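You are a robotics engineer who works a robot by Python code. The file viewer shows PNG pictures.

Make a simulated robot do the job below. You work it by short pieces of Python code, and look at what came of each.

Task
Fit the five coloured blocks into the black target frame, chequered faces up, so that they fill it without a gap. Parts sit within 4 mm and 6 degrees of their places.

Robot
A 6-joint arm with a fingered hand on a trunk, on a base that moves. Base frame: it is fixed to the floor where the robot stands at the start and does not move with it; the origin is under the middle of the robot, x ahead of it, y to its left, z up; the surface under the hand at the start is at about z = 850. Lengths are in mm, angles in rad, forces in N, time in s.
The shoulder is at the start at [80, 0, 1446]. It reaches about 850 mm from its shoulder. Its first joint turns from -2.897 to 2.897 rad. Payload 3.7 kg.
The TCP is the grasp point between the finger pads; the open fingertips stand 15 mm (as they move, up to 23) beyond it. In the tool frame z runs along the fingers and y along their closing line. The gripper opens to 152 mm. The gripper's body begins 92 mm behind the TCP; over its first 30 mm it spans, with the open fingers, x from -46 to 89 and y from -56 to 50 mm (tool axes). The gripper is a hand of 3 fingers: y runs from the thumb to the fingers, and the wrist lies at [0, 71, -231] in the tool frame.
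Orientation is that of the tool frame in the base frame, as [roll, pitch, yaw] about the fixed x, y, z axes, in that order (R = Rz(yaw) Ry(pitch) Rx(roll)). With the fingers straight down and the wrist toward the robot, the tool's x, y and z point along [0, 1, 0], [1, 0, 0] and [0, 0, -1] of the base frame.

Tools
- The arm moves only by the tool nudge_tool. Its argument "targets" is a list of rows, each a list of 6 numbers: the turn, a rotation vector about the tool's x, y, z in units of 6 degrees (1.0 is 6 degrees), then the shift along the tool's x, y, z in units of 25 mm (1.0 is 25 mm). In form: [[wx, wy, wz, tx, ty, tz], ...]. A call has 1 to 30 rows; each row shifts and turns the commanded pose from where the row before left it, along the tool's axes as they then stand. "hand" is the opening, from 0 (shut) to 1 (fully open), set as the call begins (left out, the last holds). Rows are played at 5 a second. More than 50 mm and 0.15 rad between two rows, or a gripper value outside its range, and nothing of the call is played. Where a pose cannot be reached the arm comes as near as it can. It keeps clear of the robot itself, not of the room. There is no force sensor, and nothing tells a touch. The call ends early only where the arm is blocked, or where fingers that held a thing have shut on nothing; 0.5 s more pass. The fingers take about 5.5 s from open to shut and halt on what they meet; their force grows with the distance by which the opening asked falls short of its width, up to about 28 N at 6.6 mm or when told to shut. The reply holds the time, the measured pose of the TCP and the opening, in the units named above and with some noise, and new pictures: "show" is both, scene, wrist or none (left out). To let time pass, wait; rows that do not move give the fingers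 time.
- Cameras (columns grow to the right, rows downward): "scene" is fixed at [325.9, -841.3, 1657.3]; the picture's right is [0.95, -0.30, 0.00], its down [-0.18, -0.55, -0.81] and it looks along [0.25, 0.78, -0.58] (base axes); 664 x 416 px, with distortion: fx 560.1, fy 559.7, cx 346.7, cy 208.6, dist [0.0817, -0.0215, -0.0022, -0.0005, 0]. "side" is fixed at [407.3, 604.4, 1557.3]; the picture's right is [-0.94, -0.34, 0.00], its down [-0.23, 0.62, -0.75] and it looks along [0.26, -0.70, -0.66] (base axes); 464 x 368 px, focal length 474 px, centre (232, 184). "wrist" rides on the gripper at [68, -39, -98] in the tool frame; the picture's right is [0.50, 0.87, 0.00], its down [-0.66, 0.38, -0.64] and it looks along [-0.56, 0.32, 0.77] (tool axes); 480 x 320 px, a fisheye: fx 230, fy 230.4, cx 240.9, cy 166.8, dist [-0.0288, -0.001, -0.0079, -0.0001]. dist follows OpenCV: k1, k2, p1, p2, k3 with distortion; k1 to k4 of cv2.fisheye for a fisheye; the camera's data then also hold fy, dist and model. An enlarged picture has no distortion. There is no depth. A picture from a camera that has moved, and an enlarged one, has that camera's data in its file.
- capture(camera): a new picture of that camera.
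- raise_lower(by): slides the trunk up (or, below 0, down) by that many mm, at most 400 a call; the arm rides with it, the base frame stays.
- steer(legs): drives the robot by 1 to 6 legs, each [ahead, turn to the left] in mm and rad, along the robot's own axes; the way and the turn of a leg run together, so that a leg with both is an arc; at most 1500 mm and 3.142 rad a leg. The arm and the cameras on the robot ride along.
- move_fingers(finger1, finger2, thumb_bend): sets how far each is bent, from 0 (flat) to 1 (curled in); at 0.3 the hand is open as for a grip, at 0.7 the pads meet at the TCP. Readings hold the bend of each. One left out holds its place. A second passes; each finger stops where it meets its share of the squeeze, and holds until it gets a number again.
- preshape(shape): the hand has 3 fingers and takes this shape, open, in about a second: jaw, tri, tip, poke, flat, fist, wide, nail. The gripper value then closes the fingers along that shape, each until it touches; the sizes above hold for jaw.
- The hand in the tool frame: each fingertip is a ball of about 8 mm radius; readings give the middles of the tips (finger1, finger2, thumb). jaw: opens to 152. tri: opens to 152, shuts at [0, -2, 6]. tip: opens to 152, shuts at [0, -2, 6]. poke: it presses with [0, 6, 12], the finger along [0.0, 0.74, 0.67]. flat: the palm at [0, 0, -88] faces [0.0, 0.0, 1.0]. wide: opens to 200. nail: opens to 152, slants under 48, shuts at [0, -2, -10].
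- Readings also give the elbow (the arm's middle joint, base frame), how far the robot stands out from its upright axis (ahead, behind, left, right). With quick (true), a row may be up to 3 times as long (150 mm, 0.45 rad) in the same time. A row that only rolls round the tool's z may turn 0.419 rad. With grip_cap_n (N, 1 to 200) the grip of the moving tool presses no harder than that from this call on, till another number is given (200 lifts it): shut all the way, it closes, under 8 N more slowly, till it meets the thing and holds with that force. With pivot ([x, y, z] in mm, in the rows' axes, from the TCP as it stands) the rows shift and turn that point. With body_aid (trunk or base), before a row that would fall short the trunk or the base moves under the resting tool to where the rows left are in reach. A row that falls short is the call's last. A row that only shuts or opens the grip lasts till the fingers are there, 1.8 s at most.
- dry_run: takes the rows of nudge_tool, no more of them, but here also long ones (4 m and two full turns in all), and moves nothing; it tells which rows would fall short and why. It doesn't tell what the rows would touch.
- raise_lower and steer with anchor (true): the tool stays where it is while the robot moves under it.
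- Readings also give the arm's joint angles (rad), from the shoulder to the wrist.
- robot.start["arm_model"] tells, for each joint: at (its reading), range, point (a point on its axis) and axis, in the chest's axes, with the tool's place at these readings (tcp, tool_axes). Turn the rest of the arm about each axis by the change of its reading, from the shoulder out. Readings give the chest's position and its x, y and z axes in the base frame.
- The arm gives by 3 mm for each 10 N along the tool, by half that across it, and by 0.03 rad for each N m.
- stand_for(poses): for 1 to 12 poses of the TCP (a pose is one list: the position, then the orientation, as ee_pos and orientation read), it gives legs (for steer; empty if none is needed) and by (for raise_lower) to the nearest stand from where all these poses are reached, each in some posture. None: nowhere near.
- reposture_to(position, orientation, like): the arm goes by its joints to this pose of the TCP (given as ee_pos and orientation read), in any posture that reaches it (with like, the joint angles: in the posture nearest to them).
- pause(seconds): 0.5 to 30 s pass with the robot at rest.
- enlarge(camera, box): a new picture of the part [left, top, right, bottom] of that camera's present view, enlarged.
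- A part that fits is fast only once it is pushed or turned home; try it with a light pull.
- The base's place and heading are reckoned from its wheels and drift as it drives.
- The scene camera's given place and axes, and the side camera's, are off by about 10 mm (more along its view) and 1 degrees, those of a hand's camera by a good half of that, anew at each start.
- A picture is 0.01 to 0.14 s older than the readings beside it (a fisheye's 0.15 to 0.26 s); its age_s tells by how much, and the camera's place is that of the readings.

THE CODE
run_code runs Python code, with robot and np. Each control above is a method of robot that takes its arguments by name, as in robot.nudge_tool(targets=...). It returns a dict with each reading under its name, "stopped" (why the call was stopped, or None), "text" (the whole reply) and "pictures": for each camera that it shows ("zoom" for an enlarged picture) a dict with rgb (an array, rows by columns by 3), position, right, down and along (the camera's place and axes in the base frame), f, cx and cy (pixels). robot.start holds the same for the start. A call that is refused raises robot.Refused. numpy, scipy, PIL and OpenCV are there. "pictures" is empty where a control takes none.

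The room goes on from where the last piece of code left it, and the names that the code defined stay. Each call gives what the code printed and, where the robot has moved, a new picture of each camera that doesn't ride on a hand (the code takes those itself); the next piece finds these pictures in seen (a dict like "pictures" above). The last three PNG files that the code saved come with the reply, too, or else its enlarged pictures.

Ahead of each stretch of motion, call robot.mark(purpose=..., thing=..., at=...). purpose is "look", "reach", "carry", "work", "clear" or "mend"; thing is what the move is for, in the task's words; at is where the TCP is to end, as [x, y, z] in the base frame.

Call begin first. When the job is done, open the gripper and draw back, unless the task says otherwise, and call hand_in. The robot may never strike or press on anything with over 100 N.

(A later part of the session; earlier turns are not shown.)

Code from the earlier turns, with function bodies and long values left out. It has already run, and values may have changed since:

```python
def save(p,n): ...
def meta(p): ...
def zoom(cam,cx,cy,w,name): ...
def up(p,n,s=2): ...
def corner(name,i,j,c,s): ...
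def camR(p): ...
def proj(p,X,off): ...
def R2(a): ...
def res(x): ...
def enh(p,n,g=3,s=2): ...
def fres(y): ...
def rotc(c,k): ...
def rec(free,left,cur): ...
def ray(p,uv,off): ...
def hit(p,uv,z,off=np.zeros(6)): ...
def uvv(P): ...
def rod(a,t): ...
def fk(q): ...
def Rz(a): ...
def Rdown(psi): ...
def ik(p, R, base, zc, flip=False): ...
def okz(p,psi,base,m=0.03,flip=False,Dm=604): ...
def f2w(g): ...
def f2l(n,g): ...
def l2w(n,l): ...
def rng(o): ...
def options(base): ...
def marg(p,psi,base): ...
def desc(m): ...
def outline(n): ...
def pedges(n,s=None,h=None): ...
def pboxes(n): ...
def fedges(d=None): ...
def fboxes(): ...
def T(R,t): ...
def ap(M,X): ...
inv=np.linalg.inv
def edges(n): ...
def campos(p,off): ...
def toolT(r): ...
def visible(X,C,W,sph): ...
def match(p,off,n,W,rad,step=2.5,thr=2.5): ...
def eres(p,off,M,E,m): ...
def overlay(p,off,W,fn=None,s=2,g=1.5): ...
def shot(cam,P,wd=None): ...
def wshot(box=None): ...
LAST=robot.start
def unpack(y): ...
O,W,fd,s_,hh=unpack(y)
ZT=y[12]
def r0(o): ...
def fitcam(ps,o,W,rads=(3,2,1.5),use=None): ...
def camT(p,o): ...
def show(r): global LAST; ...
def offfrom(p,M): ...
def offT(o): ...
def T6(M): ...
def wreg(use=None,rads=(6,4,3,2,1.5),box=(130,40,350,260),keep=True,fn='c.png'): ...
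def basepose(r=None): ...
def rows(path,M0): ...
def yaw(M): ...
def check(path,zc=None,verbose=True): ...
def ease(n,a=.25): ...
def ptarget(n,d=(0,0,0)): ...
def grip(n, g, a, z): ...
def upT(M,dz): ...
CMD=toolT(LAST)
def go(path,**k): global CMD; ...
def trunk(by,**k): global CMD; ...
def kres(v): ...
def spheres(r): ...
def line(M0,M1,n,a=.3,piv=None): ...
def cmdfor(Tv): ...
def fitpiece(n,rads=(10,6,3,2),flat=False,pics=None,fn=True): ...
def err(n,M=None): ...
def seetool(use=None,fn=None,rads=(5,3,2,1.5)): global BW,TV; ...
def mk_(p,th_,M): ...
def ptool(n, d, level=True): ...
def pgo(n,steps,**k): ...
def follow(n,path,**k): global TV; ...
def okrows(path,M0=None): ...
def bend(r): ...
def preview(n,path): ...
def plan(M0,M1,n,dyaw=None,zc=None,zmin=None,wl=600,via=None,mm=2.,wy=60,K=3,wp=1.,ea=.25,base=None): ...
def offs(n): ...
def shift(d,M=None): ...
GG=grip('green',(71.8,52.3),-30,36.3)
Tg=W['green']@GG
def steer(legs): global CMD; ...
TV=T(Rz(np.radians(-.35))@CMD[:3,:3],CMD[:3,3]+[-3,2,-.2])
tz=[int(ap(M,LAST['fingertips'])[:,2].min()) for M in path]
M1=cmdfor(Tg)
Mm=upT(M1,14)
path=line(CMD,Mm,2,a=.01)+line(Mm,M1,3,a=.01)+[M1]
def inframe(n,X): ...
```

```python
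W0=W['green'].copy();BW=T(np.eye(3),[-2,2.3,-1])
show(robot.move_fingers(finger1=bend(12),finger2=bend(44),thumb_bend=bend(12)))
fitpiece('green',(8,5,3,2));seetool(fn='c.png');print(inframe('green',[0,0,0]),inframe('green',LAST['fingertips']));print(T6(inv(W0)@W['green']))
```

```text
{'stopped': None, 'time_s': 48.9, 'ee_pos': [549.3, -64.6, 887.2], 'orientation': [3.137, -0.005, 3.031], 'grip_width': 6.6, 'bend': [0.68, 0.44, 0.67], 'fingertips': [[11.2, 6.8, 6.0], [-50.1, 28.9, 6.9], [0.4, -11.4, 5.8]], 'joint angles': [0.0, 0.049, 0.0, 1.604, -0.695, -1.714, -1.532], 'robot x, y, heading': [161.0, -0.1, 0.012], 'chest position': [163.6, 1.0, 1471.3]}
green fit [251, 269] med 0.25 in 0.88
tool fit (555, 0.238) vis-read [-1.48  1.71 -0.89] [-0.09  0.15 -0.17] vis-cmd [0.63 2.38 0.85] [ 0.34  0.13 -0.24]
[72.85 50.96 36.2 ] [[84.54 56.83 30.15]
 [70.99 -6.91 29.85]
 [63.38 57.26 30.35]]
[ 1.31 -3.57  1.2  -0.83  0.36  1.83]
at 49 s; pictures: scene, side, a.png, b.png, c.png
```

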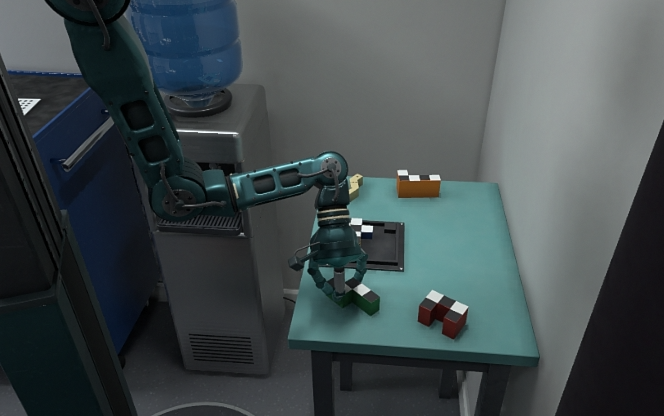

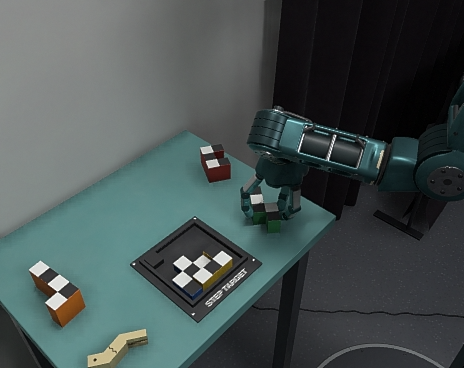

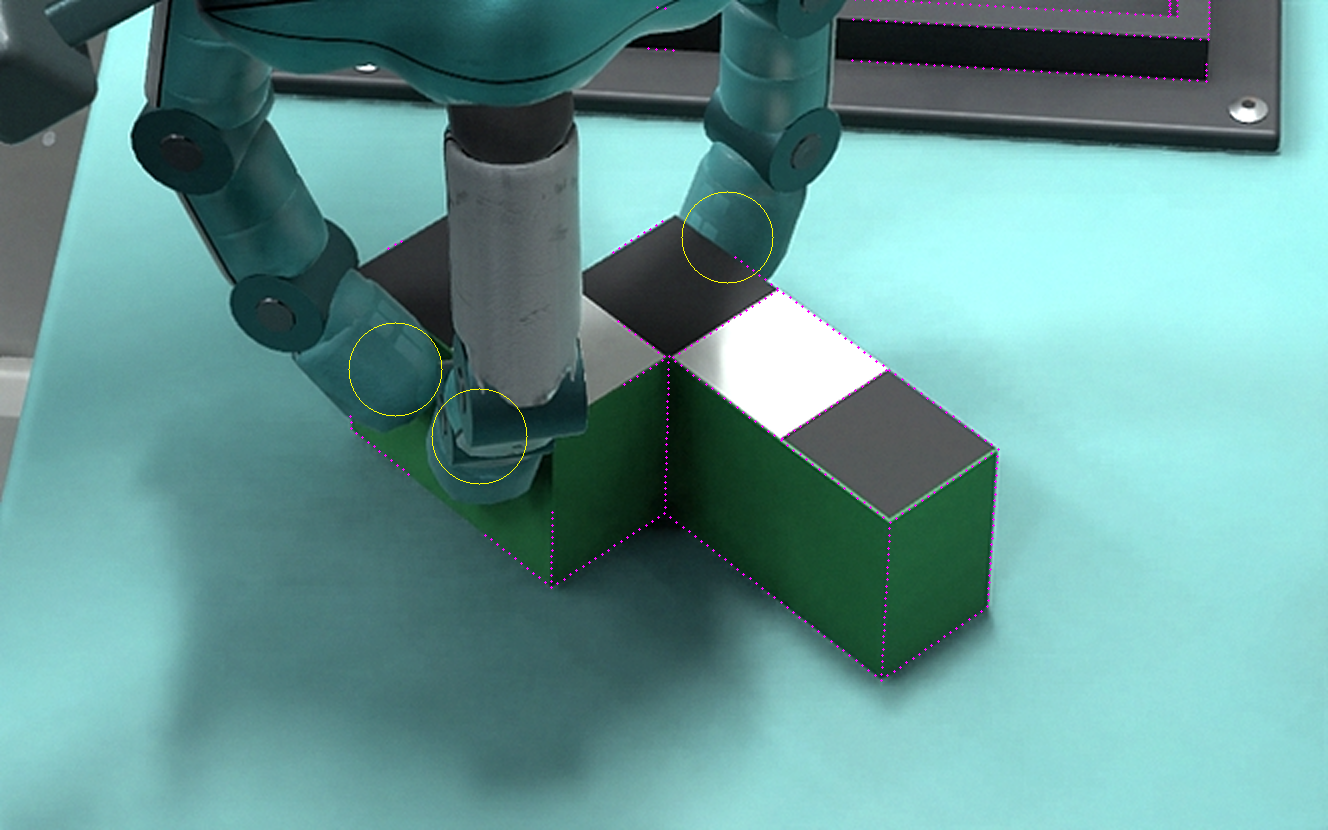

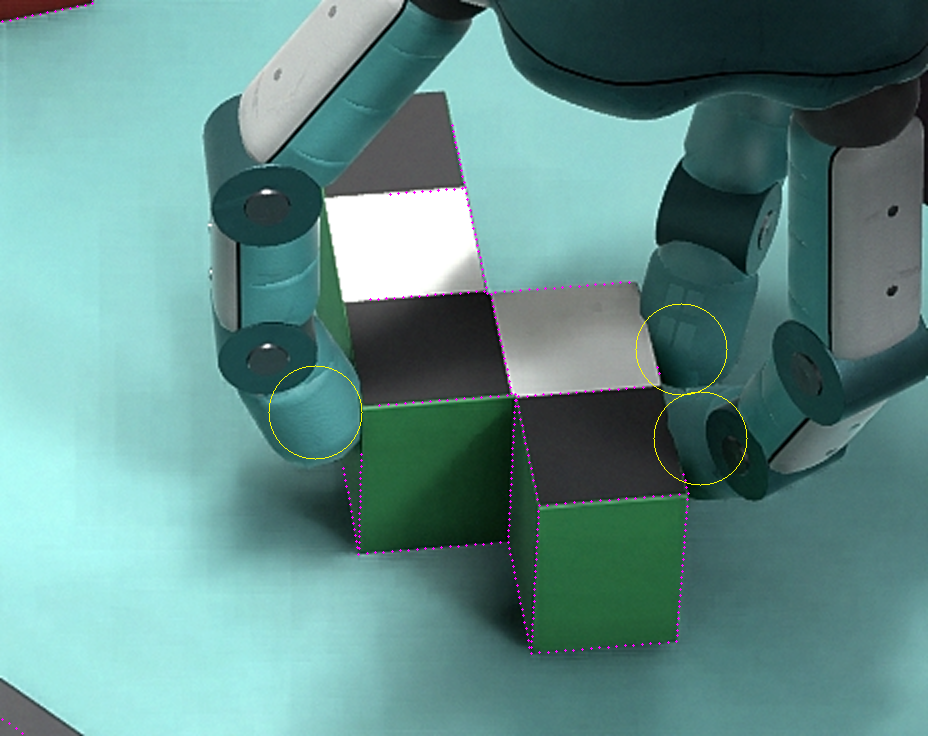

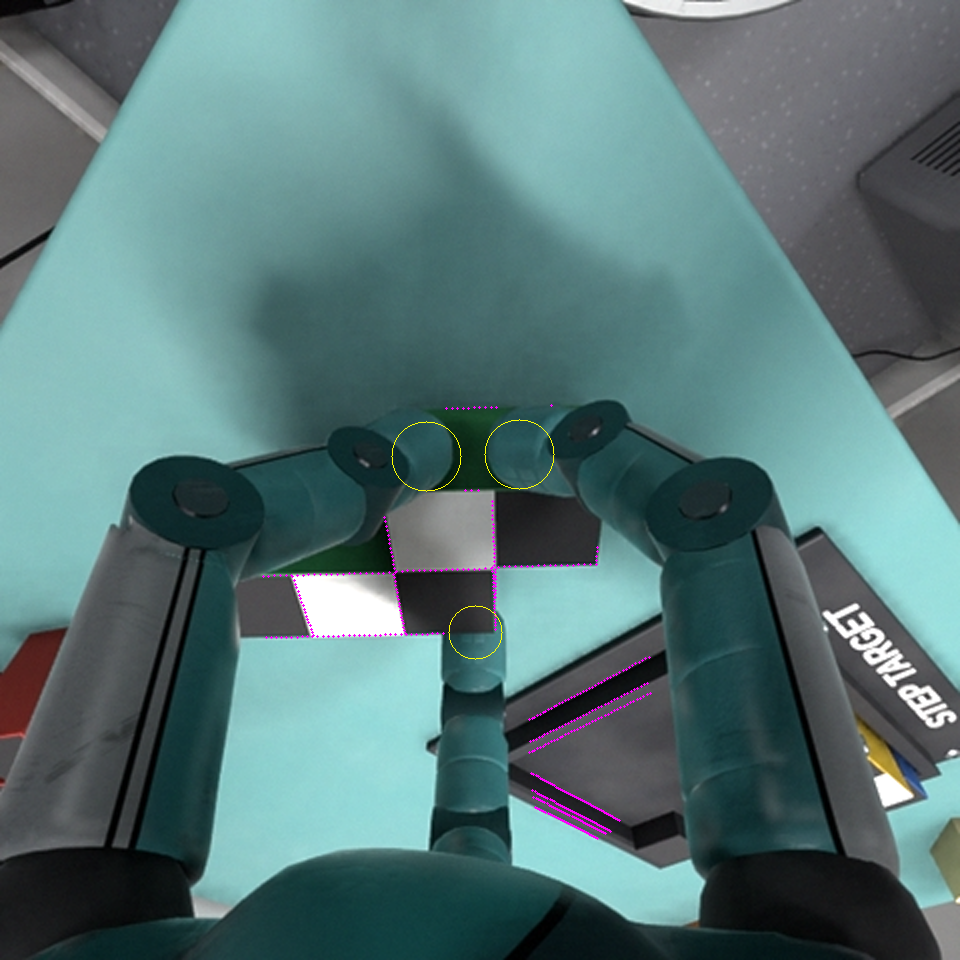

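```python
def boxd(X,n):
    o=ap(inv(W[n]),X);return np.min([np.linalg.norm(np.maximum(0,np.maximum(lo-o,o-hi)),axis=1) for lo,hi in (fboxes() if n=='frame' else pboxes(n))],axis=0)
def clear(path,n=None,tips=None):
    DV=TV[:3,3]-CMD[:3,3];out=[];tips=np.array(LAST['fingertips']) if tips is None else tips
    if n:H=inv(TV)@W[n];X0=np.vstack([np.linspace(e[0],e[1],int(np.linalg.norm(e[1]-e[0])/2)+2) for e in edges(n)])
    for M in path:
        Tv=T(TV[:3,:3]@CMD[:3,:3].T@M[:3,:3],M[:3,3]+DV);tp=ap(Tv,tips);d={m:boxd(tp,m).min()-9.5 for m in W if m!=n}
        if n:
            X=ap(Tv@H,X0);d={m:min(v,boxd(X,m).min()) for m,v in d.items()};d['table']=X[:,2].min()-ZT
        k=min(d,key=d.get);out.append(f'{k[0]}{d[k]:.0f}')
    print(' '.join(out))
M1=cmdfor(ptool('green',(6,-6,15)));up1=line(CMD,upT(CMD,14),2,a=.01)
path=up1+plan(up1[-1],M1,24,dyaw=-2.4,via=[up1[-1][:3,3]+[0,0,40],M1[:3,3]+[15,-35,30]],zmin=lambda s,p:min(925,900+250*s,M1[2,3]+150*(1-s)),mm=1.5,wy=150,ea=.18,wl=480);check(path);okrows(path);clear(path,'green');preview('green',path[-6:])
```

```text
[547. -65. 892.] 84 lean 0.3 [-0.    0.04  1.63 -0.7  -1.73 -1.55] 468 16.0
[547. -65. 899.] 84 lean 0.3 [-0.    0.04  1.66 -0.71 -1.75 -1.56] 463 14.8
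[550. -66. 901.] 83 lean 0.3 [ 0.    0.05  1.65 -0.71 -1.75 -1.56] 464 14.5
[557. -69. 906.] 82 lean 0.2 [ 0.01  0.07  1.64 -0.71 -1.77 -1.56] 466 13.4
[569. -74. 914.] 79 lean 0.1 [ 0.03  0.12  1.62 -0.71 -1.8  -1.55] 471 11.7
[587. -79. 923.] 76 lean 0.4 [ 0.05  0.18  1.57 -0.71 -1.84 -1.52] 480 9.5
[609. -84. 934.] 71 lean 0.7 [ 0.06  0.26  1.49 -0.7  -1.88 -1.46] 494 7.0
[631. -88. 941.] 66 lean 1.1 [ 0.07  0.35  1.4  -0.69 -1.92 -1.39] 510 5.0
[650. -89. 945.] 60 lean 1.5 [ 0.08  0.43  1.28 -0.66 -1.95 -1.29] 527 3.4
[668. -88. 947.] 54 lean 2.0 [ 0.09  0.51  1.16 -0.62 -1.97 -1.16] 545 2.3
[683. -85. 947.] 47 lean 2.4 [ 0.09  0.58  1.02 -0.57 -1.98 -1.02] 561 1.6
[695. -80. 945.] 40 lean 2.8 [ 0.09  0.65  0.89 -0.5  -1.98 -0.86] 576 1.5
[703. -72. 943.] 32 lean 3.1 [ 0.09  0.72  0.75 -0.42 -1.97 -0.7 ] 588 1.9
[709. -63. 941.] 25 lean 3.4 [ 0.08  0.78  0.62 -0.33 -1.96 -0.53] 596 2.8
[711. -51. 939.] 17 lean 3.5 [ 0.08  0.83  0.51 -0.23 -1.94 -0.37] 601 3.9
[711. -39. 938.] 9 lean 3.5 [ 0.07  0.86  0.45 -0.14 -1.93 -0.21] 604 4.6
[710. -25. 936.] 1 lean 3.4 [ 0.06  0.86  0.44 -0.04 -1.94 -0.06] 604 4.0
[707. -10. 935.] -7 lean 3.1 [ 0.05  0.83  0.49  0.06 -1.96  0.09] 602 2.6
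[703.   5. 933.] -15 lean 2.7 [ 0.04  0.8   0.55  0.17 -1.98  0.25] 600 1.6
[698.  19. 930.] -23 lean 2.2 [ 0.03  0.76  0.61  0.27 -1.98  0.41] 597 1.5
[693.  33. 925.] -31 lean 1.6 [ 0.02  0.72  0.67  0.36 -1.96  0.57] 593 2.5
[686.  47. 919.] -39 lean 0.9 [ 0.01  0.68  0.73  0.45 -1.93  0.73] 589 4.3
[680.  57. 913.] -46 lean 0.4 [ 0.    0.64  0.78  0.51 -1.9   0.86] 585 6.4
[675.  63. 908.] -50 lean 0.3 [-0.01  0.61  0.82  0.55 -1.87  0.94] 582 8.1
[672.  67. 905.] -53 lean 0.6 [-0.01  0.59  0.85  0.57 -1.85  1.  ] 579 9.2
[671.  69. 904.] -54 lean 0.6 [-0.01  0.58  0.86  0.58 -1.84  1.01] 579 9.6
0.14 24.9 every row is in reach
t7 t14 t15 t20 t28 r37 r18 r12 r17 r18 r18 r16 r13 r11 r10 r25 f43 f37 f33 f30 f25 f19 f13 f9 f6 f5
green off (frame axes) [ 52.68 -34.27  34.74] deg [ 0.99 -1.31 22.8 ] corners min [ 37.98 -55.37  33.07] max [ 65.78 -15.6   36.34]
green off (frame axes) [ 36.91 -23.53  28.79] deg [ 0.85 -0.64 14.81] corners min [ 28.11 -37.41  27.79] max [ 44.55 -11.15  29.79]
green off (frame axes) [ 23.64 -15.36  23.12] deg [ 0.65 -0.08  8.33] corners min [ 19.06 -23.21  22.74] max [27.52 -8.31 23.55]
green off (frame axes) [13.78 -9.9  18.72] deg [0.47 0.31 3.7 ] corners min [ 11.87 -13.39  18.41] max [15.37 -6.75 19.01]
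green off (frame axes) [ 7.68 -6.81 15.98] deg [0.34 0.54 0.92] corners min [ 7.22 -7.68 15.54] max [ 8.06 -6.02 16.5 ]
green off (frame axes) [ 5.61 -5.81 15.06] deg [ 0.3   0.62 -0.  ] corners min [ 5.61 -5.81 14.55] max [ 5.61 -5.81 15.65]
at 49 s; pictures: scene, side
```

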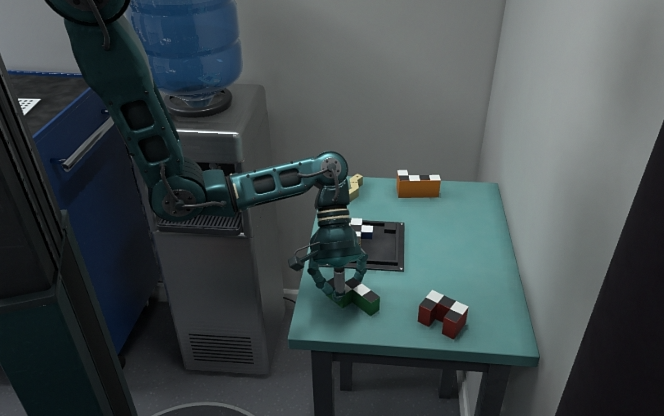

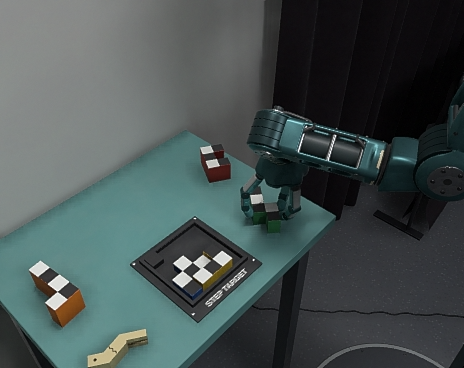

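```python
M1=cmdfor(ptool('green',(6,-6,17)))
path=up1+plan(up1[-1],M1,24,dyaw=-2.4,via=[up1[-1][:3,3]+[0,70,45],M1[:3,3]+[15,-25,35]],zmin=lambda s,p:min(925,900+250*s,M1[2,3]+150*(1-s)),mm=1.5,wy=150,ea=.18,wl=450);c_=check(path);clear(path,'green')
def mind(path,n,m):
    H=inv(TV)@W[n];DV=TV[:3,3]-CMD[:3,3];X0=np.vstack([np.linspace(e[0],e[1],20) for e in edges(n)])
    return min(boxd(ap(T(TV[:3,:3]@CMD[:3,:3].T@M[:3,:3],M[:3,3]+DV)@H,X0),m).min() for M in path)
print(mind(path,'green','red'),mind(path,'green','yellow'))
if okrows(path) and mind(path,'green','red')>18 and mind(path,'green','yellow')>4.5:
    mk_('carry','green block',ptool('green',(0,0,0)));follow('green',path+[path[-1]]*2)
```

```text
[547. -65. 892.] 84 lean 0.3 [-0.    0.04  1.63 -0.7  -1.73 -1.55] 468 16.0
[547. -65. 899.] 84 lean 0.3 [-0.    0.04  1.66 -0.71 -1.75 -1.56] 463 14.8
[550. -65. 901.] 83 lean 0.3 [-0.    0.05  1.65 -0.71 -1.76 -1.56] 464 14.3
[560. -64. 906.] 82 lean 0.2 [-0.    0.08  1.63 -0.71 -1.78 -1.55] 468 12.9
[575. -63. 914.] 79 lean 0.1 [-0.    0.14  1.59 -0.71 -1.82 -1.52] 476 10.8
[598. -61. 923.] 76 lean 0.1 [-0.    0.22  1.52 -0.7  -1.86 -1.48] 488 8.2
[624. -59. 934.] 71 lean 0.4 [-0.    0.31  1.42 -0.69 -1.91 -1.41] 506 5.7
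[648. -56. 941.] 66 lean 0.8 [-0.    0.41  1.3  -0.67 -1.94 -1.31] 524 3.8
[669. -53. 946.] 60 lean 1.2 [ 0.    0.49  1.17 -0.64 -1.96 -1.2 ] 543 2.5
[686. -49. 948.] 54 lean 1.6 [ 0.    0.57  1.04 -0.59 -1.98 -1.07] 559 1.7
[699. -44. 949.] 47 lean 2.1 [ 0.    0.65  0.91 -0.53 -1.98 -0.92] 574 1.5
[708. -38. 948.] 40 lean 2.6 [ 0.    0.72  0.78 -0.45 -1.98 -0.76] 586 1.7
[713. -31. 946.] 32 lean 3.0 [ 0.01  0.77  0.65 -0.37 -1.97 -0.6 ] 594 2.3
[715. -23. 944.] 25 lean 3.2 [ 0.01  0.82  0.55 -0.28 -1.95 -0.45] 600 3.1
[715. -14. 942.] 17 lean 3.4 [ 0.01  0.85  0.47 -0.19 -1.94 -0.3 ] 603 3.9
[713.  -5. 940.] 9 lean 3.4 [ 0.01  0.87  0.44 -0.09 -1.94 -0.15] 604 3.9
[711.   5. 939.] 1 lean 3.3 [ 0.01  0.86  0.46  0.   -1.95 -0.01] 604 3.1
[707.  15. 937.] -7 lean 3.0 [ 0.01  0.83  0.5   0.1  -1.97  0.14] 602 2.1
[703.  24. 935.] -15 lean 2.5 [ 0.01  0.8   0.55  0.19 -1.98  0.29] 600 1.5
[698.  34. 931.] -23 lean 2.0 [ 0.    0.77  0.61  0.29 -1.98  0.44] 597 1.7
[693.  44. 927.] -31 lean 1.4 [ 0.    0.73  0.67  0.38 -1.96  0.59] 593 2.6
[687.  53. 921.] -39 lean 0.8 [-0.    0.68  0.73  0.46 -1.93  0.75] 589 4.3
[680.  60. 915.] -46 lean 0.3 [-0.01  0.64  0.79  0.51 -1.9   0.87] 585 6.2
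[675.  65. 910.] -50 lean 0.3 [-0.01  0.6   0.83  0.55 -1.87  0.95] 581 7.8
[672.  68. 907.] -53 lean 0.6 [-0.01  0.58  0.86  0.57 -1.85  1.  ] 578 8.8
[671.  69. 906.] -54 lean 0.6 [-0.01  0.58  0.87  0.58 -1.85  1.02] 577 9.1
t7 t14 t15 t20 t28 t38 r30 r20 r18 r20 r21 r21 r21 r24 r35 f42 f39 f37 f35 f31 f26 f20 f15 f11 y7 y6
18.205690837733087 5.691449424676009
0.14 28.5 every row is in reach
{'stopped': None, 'time_s': 54.6, 'ee_pos': [672.6, 68.1, 909.7], 'orientation': [-3.139, 0.004, 0.625], 'grip_width': 5.7, 'bend': [0.68, 0.44, 0.67], 'fingertips': [[11.1, 6.2, 4.9], [-50.1, 28.9, 6.9], [-0.8, -11.8, 4.8]], 'joint angles': [-0.012, 0.574, 0.0, 0.883, 0.585, -1.852, 1.023], 'robot x, y, heading': [161.0, -0.1, 0.012], 'chest position': [163.8, 1.1, 1471.3]}
  meas-cmd [ 2.08 -0.48  3.24] [ 0.31 -0.27  0.01]
green fit [307, 251] med 0.25 in 0.87
green off (frame axes) [ 5.74 -7.24 16.9 ] deg [ 1.76 -1.36  0.58] corners min [ 5.43 -7.77 14.91] max [ 6.   -6.76 18.93]
tool fit (1202, 0.258) vis-read [-2.16  2.23 -2.66] [-0.23 -0.01 -0.13] vis-cmd [-0.08  1.75  0.58] [ 0.08 -0.28 -0.13]
slip [ 0.08  0.1   2.3  -1.55  1.5   0.48]
at 55 s; pictures: scene, side, a.png, b.png, c.png
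```

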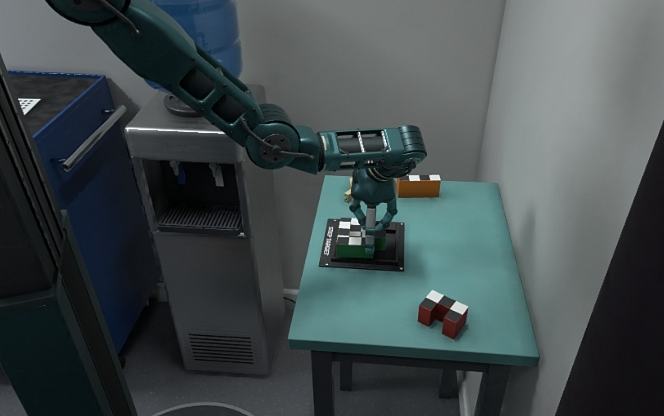

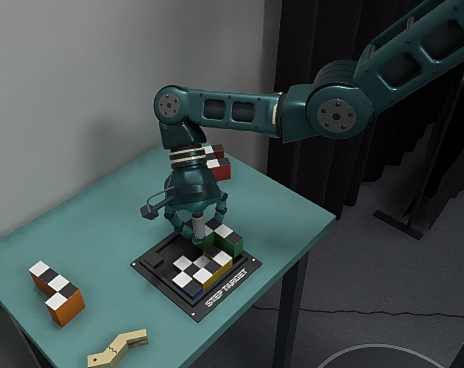

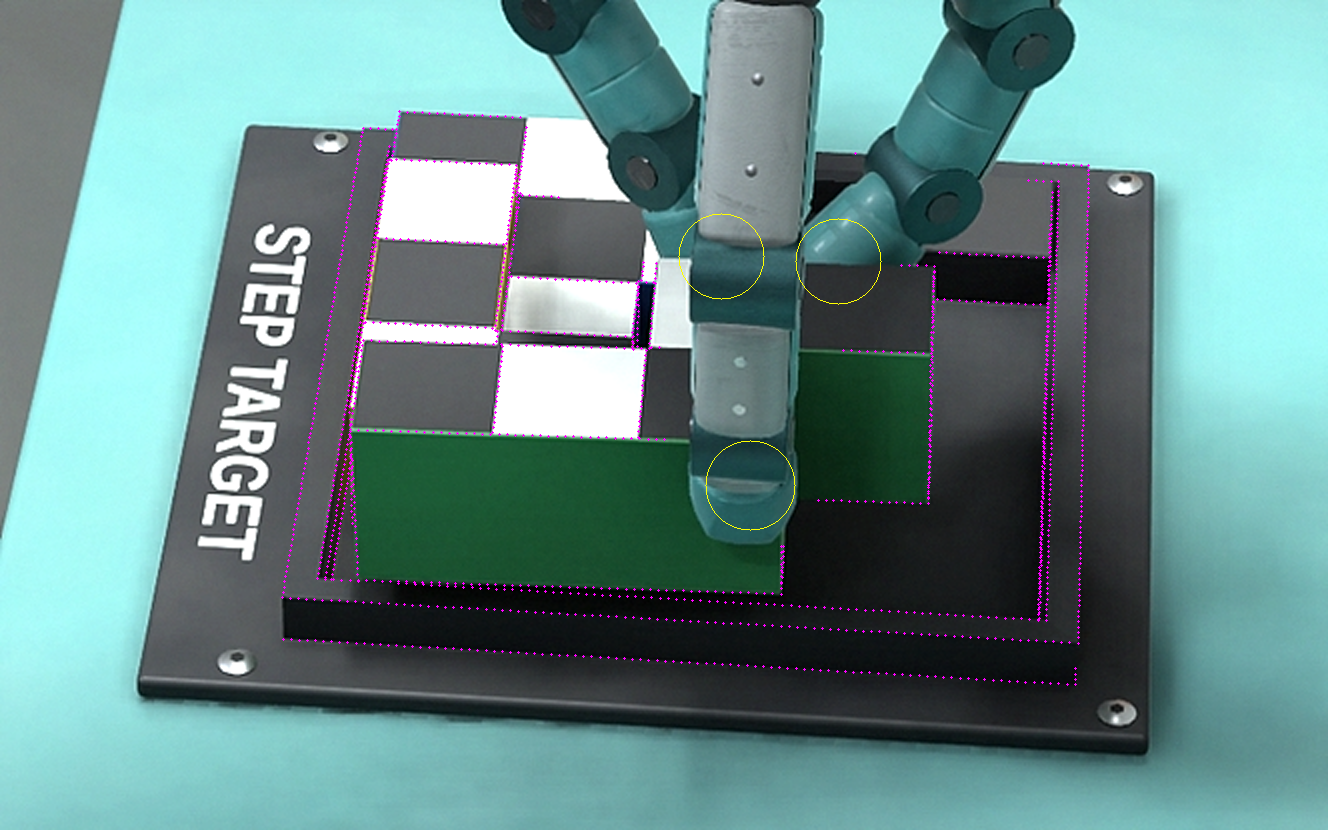

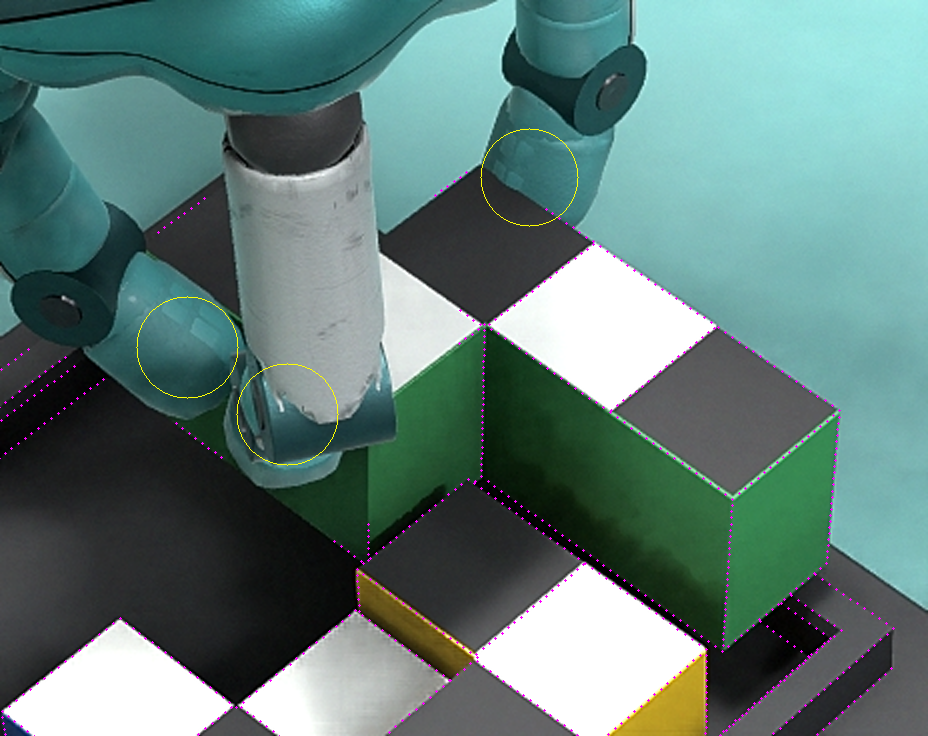

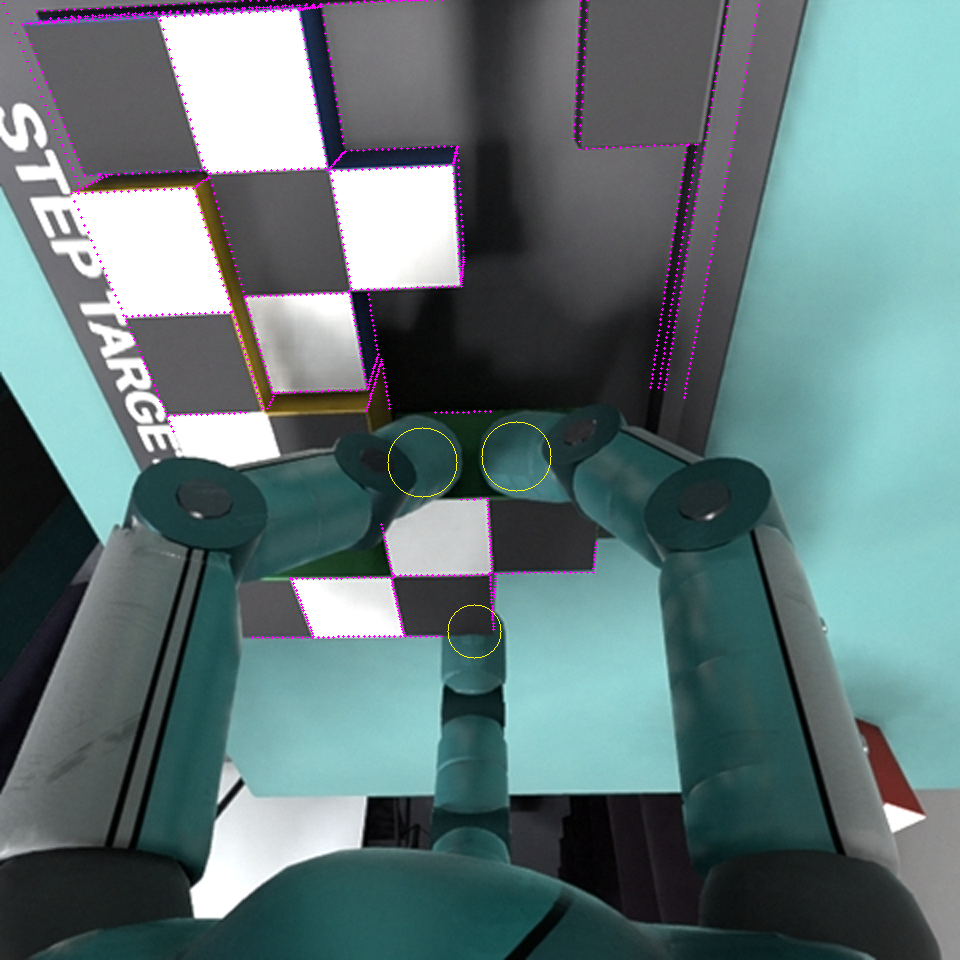

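```python
def pgo(n,steps,still=1,**k):
    path=[];M=CMD
    for d,m in steps:
        M1=cmdfor(ptool(n,d));path+=line(M,M1,m,a=.01);M=M1
    path+=[M]*still;c_=check(path,verbose=False);print('margin',c_[:,0].min().round(1),'D',c_[:,1].max().round(1))
    if okrows(path):return follow(n,path,**k)
pgo('green',[((1.6,-.6,12.8),3)],still=2);print(inframe('green',LAST['fingertips']))
```

```text
margin 9.9 D 587.0
0.013 3.3 every row is in reach
{'stopped': None, 'time_s': 55.7, 'ee_pos': [675.4, 76.0, 902.5], 'orientation': [-3.135, 0.044, 0.615], 'grip_width': 5.7, 'bend': [0.68, 0.44, 0.67], 'fingertips': [[11.1, 6.2, 4.9], [-50.1, 28.9, 6.9], [-0.8, -11.8, 4.8]], 'joint angles': [-0.035, 0.635, 0.0, 0.744, 0.574, -1.798, 1.03], 'robot x, y, heading': [161.0, -0.1, 0.012], 'chest position': [163.9, 1.1, 1471.3]}
  meas-cmd [ 4.76 -0.69  1.45] [ 0.26 -0.21  0.  ]
green fit [307, 208] med 0.3 in 0.87
green off (frame axes) [ 3.4  -0.31 12.54] deg [ 0.02  0.04 -0.09] corners min [ 3.37 -0.39 12.51] max [ 3.45 -0.22 12.58]
tool fit (1230, 0.25) vis-read [-3.29  1.67 -1.42] [ 0.01  0.05 -0.12] vis-cmd [1.48 0.98 0.04] [ 0.27 -0.16 -0.11]
slip [-0.23 -0.23  0.36  0.11  0.15 -0.11]
[[84.7  57.8  29.01]
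 [71.28 -6.11 29.59]
 [63.14 57.33 29.75]]
at 56 s; pictures: scene, side, a.png, b.png, c.png
```

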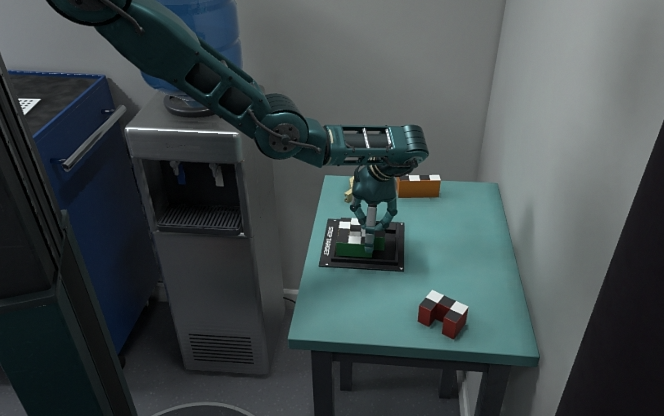

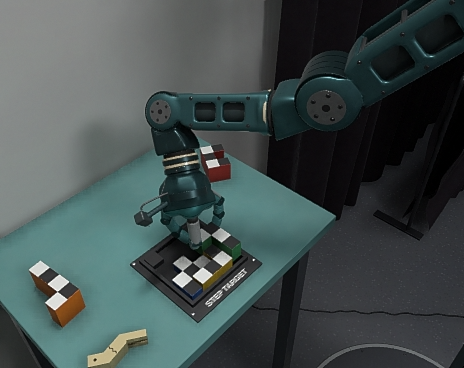

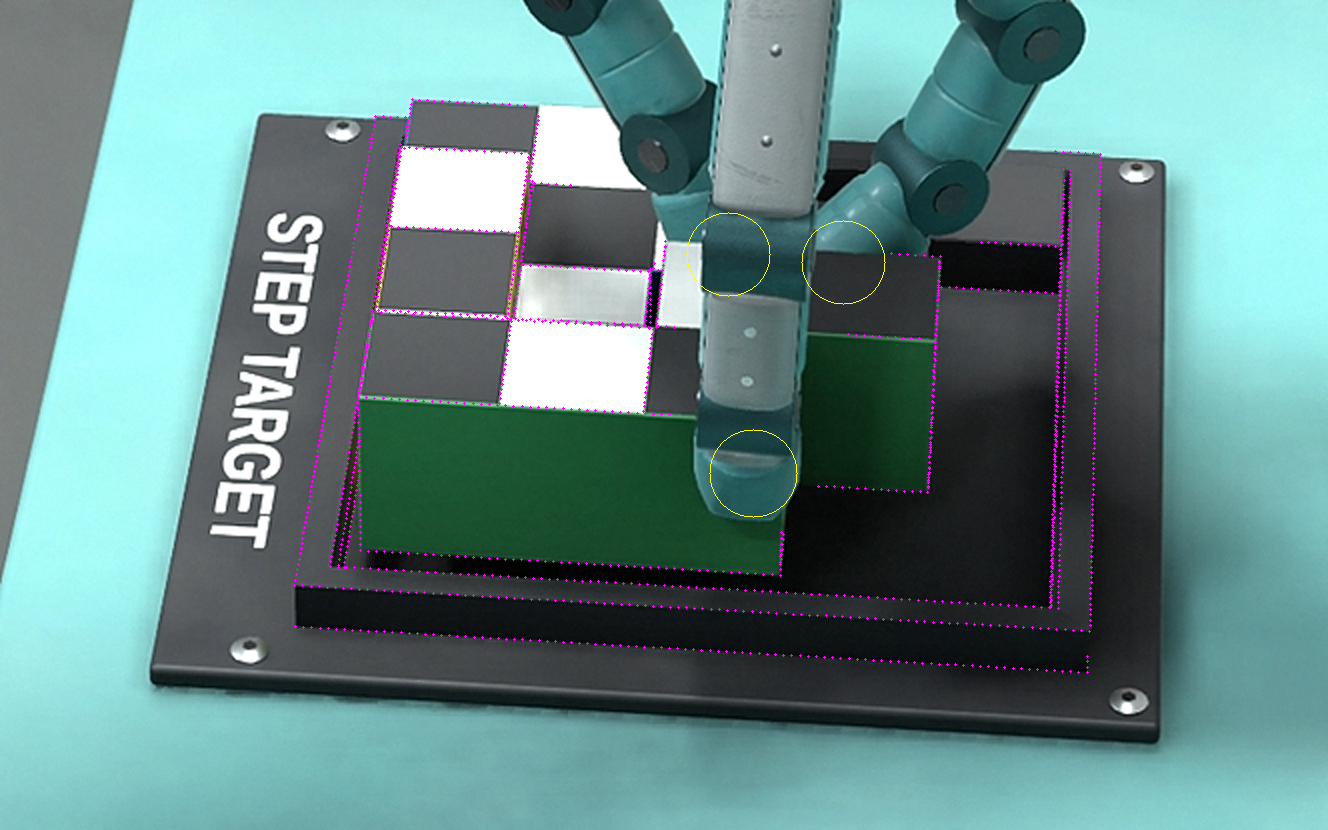

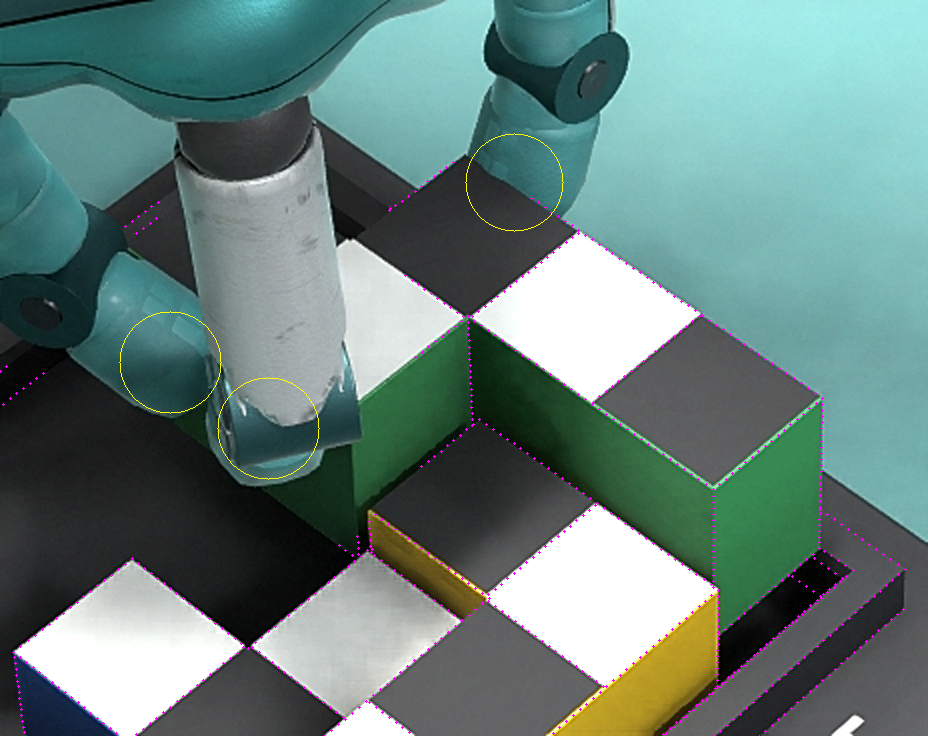

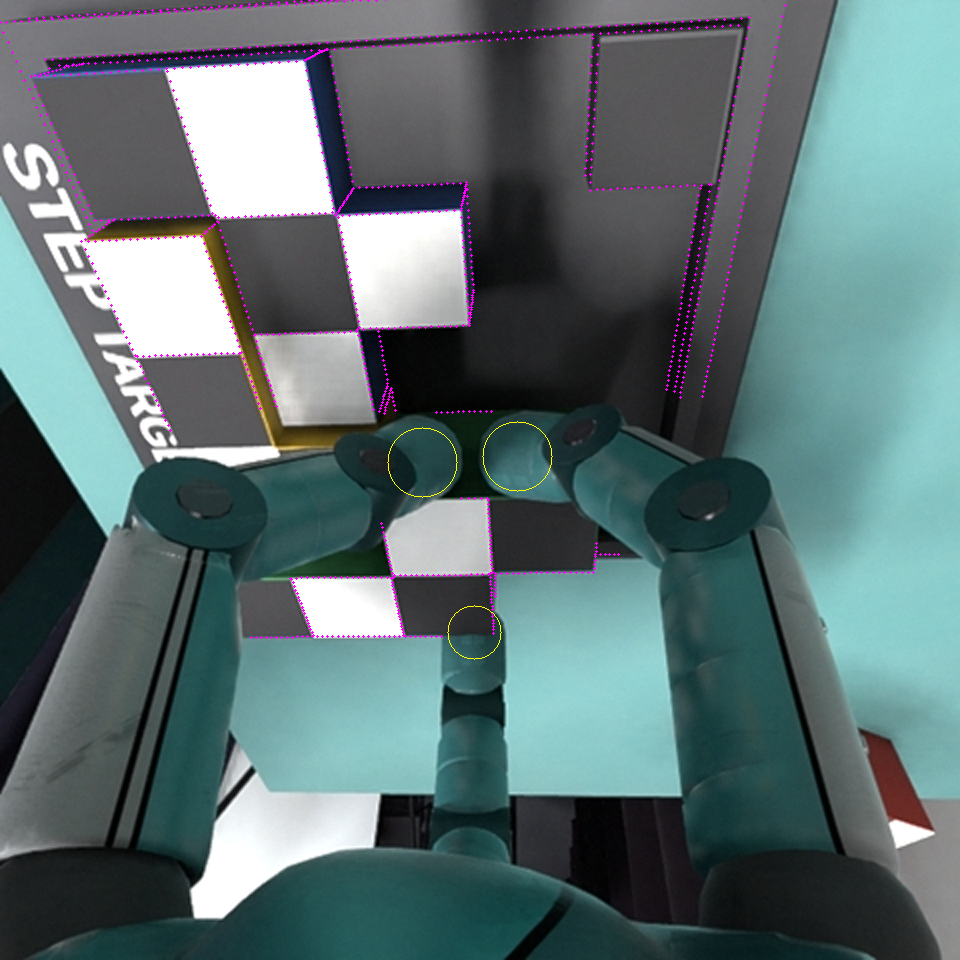

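```python
def tgo(n,steps,still=2):
    d0=offs(n);path=[];M=CMD
    for d,m in steps:
        M1=shift(np.array(d)-d0);path+=line(M,M1,m,a=.01);M=M1
    path+=[M]*still;c_=check(path,verbose=False);print('margin',c_[:,0].min().round(1),'D',c_[:,1].max().round(1))
    if okrows(path):return follow(n,path)
tgo('green',[((1.8,-.1,6),2),((-.1,-.1,1.2),2)]);
```

```text
margin 12.5 D 591.1
0.0 3.4 every row is in reach
{'stopped': None, 'time_s': 57.0, 'ee_pos': [670.5, 78.3, 892.0], 'orientation': [-3.135, 0.043, 0.614], 'grip_width': 5.7, 'bend': [0.68, 0.44, 0.67], 'fingertips': [[11.1, 6.2, 4.9], [-50.1, 28.9, 6.9], [-0.8, -11.8, 4.8]], 'joint angles': [-0.038, 0.642, 0.0, 0.689, 0.571, -1.754, 1.005], 'robot x, y, heading': [161.0, -0.1, 0.012], 'chest position': [163.9, 1.1, 1471.3]}
  meas-cmd [3.02 0.07 2.3 ] [ 0.29 -0.25 -0.05]
green fit [244, 179] med 0.26 in 0.77
green off (frame axes) [0.15 0.09 1.66] deg [ 0.   -0.25 -0.11] corners min [ 0.1  -0.01  1.42] max [0.2  0.2  1.87]
tool fit (1243, 0.248) vis-read [-1.04  1.41 -1.37] [ 0.16 -0.05 -0.08] vis-cmd [1.98 1.48 0.92] [ 0.45 -0.31 -0.13]
slip [ 0.06  0.61 -0.23  0.25  0.22 -0.  ]
at 57 s; pictures: scene, side, a.png, b.png, c.png
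```

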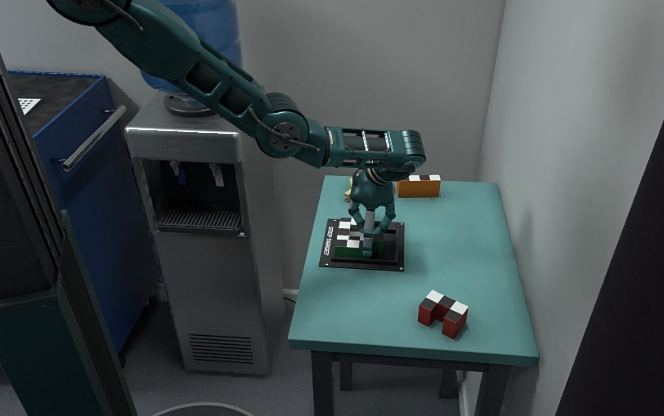

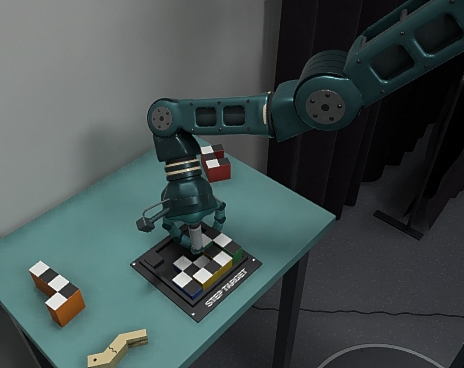

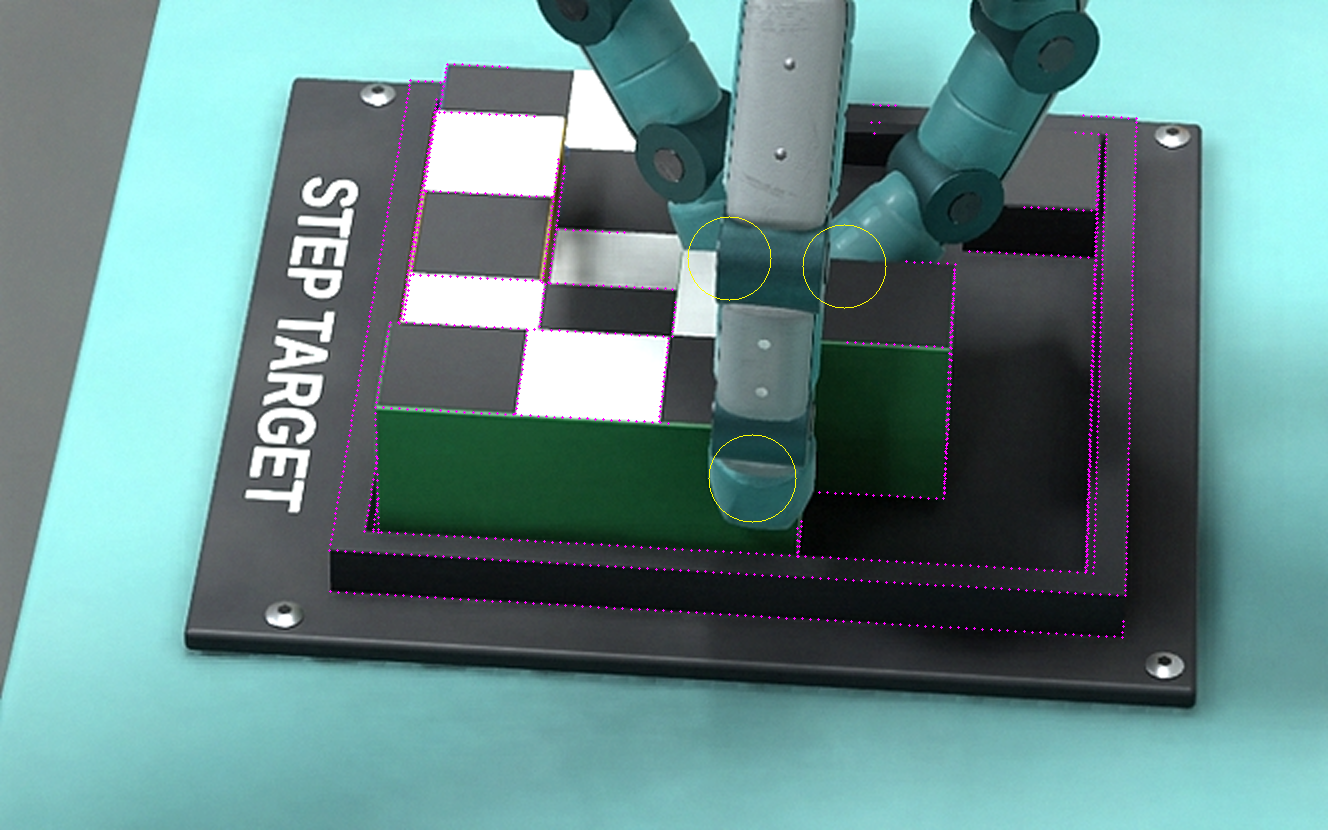

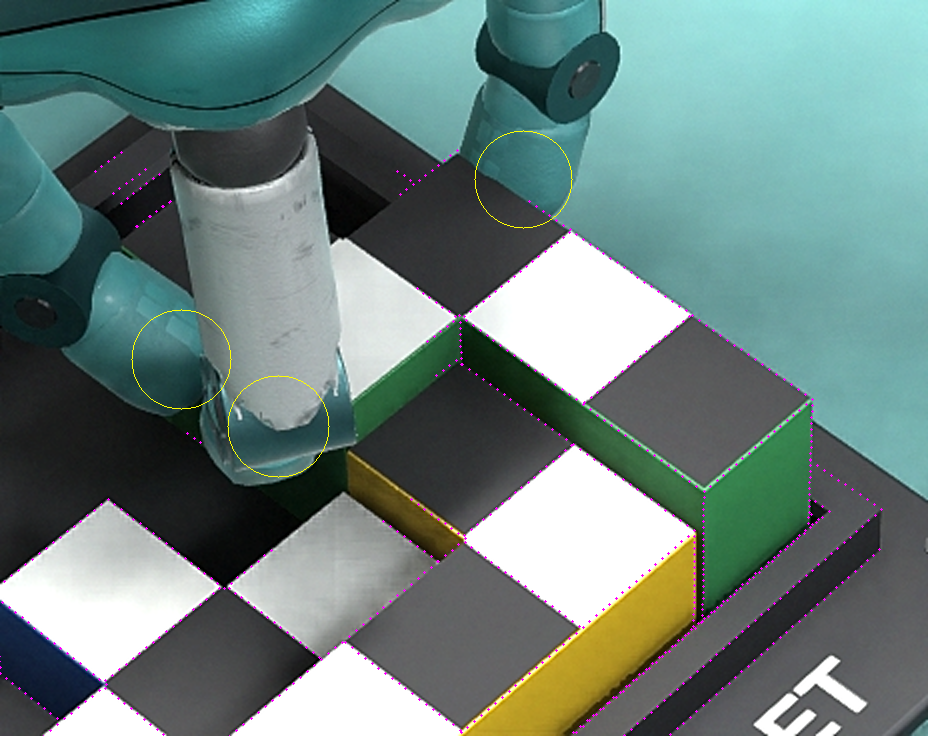

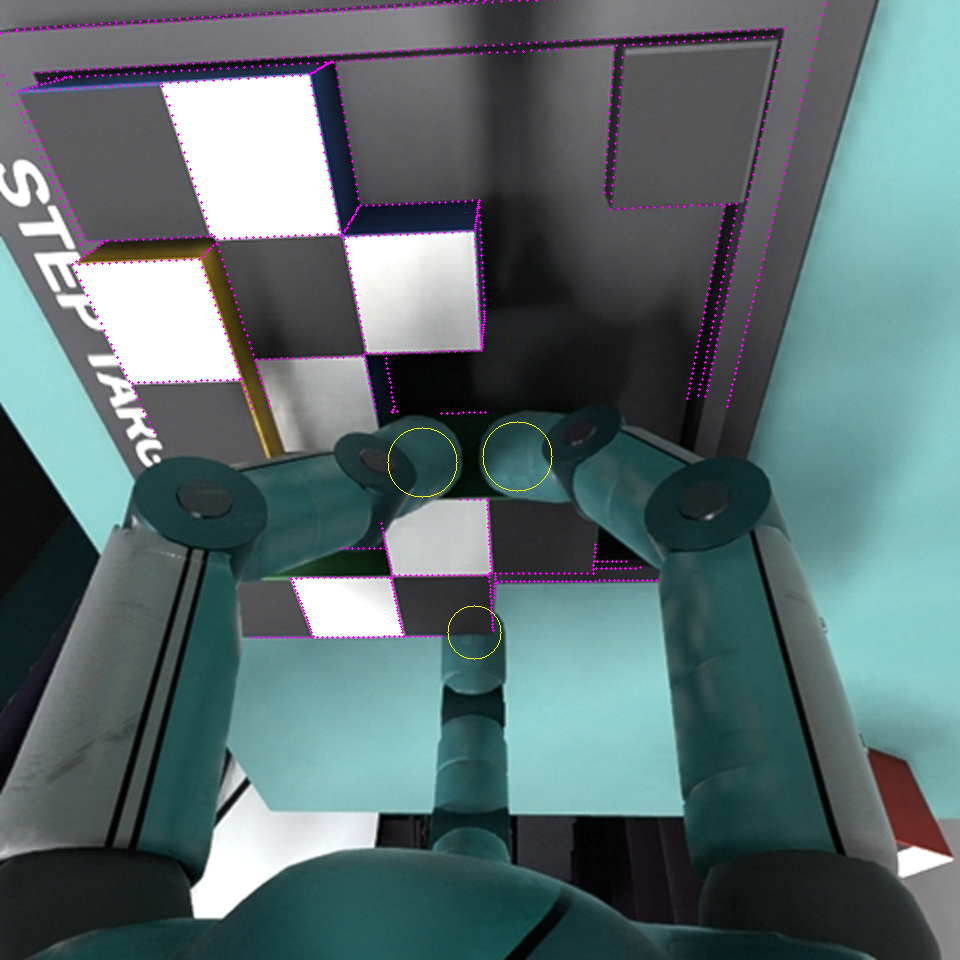

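```python
tgo('green',[((-.1,.1,0.05),1)],still=1)
d=offs('green')
if abs(d[0])<.8 and abs(d[1])<.9 and d[2]<.8:
    mk_('clear','green block',upT(TV,25))
    show(robot.move_fingers(finger1=bend(20),finger2=bend(64),thumb_bend=bend(19)));fitpiece('green',(4,3,2));err('green');seetool(fn='c.png');print(ap(inv(W['frame'])@TV,LAST['fingertips']))
```

```text
margin 14.8 D 591.9
0.0 1.6 every row is in reach
{'stopped': None, 'time_s': 57.5, 'ee_pos': [671.3, 77.9, 891.2], 'orientation': [-3.135, 0.043, 0.614], 'grip_width': 5.7, 'bend': [0.68, 0.44, 0.67], 'fingertips': [[11.1, 6.2, 4.9], [-50.1, 28.9, 6.9], [-0.8, -11.8, 4.8]], 'joint angles': [-0.038, 0.646, 0.0, 0.675, 0.569, -1.745, 0.998], 'robot x, y, heading': [161.0, -0.1, 0.012], 'chest position': [163.9, 1.1, 1471.3]}
  meas-cmd [ 4.04 -0.43  3.1 ] [ 0.29 -0.25 -0.05]
green fit [238, 182] med 0.25 in 0.74
green off (frame axes) [-0.07  0.05  0.49] deg [ 0.26  0.24 -0.15] corners min [-0.12 -0.07  0.29] max [0.01 0.19 0.72]
tool fit (1253, 0.258) vis-read [-2.26  1.21 -1.58] [ 0.39 -0.15 -0.09] vis-cmd [1.78 0.78 1.52] [ 0.69 -0.4  -0.14]
slip [ 0.03 -0.5  -0.44 -0.01 -0.48 -0.03]
{'stopped': None, 'time_s': 58.5, 'ee_pos': [671.4, 77.9, 891.5], 'orientation': [-3.134, 0.042, 0.615], 'grip_width': 20.9, 'bend': [0.63, 0.4, 0.64], 'fingertips': [[19.2, 10.9, 5.7], [-57.0, 33.1, 6.2], [-0.3, -20.5, 5.8]], 'joint angles': [-0.038, 0.646, 0.0, 0.675, 0.569, -1.747, 1.0], 'robot x, y, heading': [161.0, -0.1, 0.012], 'chest position': [163.8, 1.1, 1471.3]}
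green fit [236, 200] med 0.3 in 0.79
green off (frame axes) [ 0.62 -0.46  0.07] deg [-0.15 -0.17 -0.97] corners min [ 0.23 -1.29 -0.1 ] max [1.09 0.45 0.21]
tool fit (1297, 0.254) vis-read [-2.14  1.3  -2.22] [-0.01  0.07 -0.16] vis-cmd [2.   0.87 1.18] [ 0.36 -0.2  -0.16]
[[ 93.23  62.05  28.56]
 [ 71.27 -14.18  31.16]
 [ 56.28  62.37  29.55]]
at 58 s; pictures: scene, side, a.png, b.png, c.png
```

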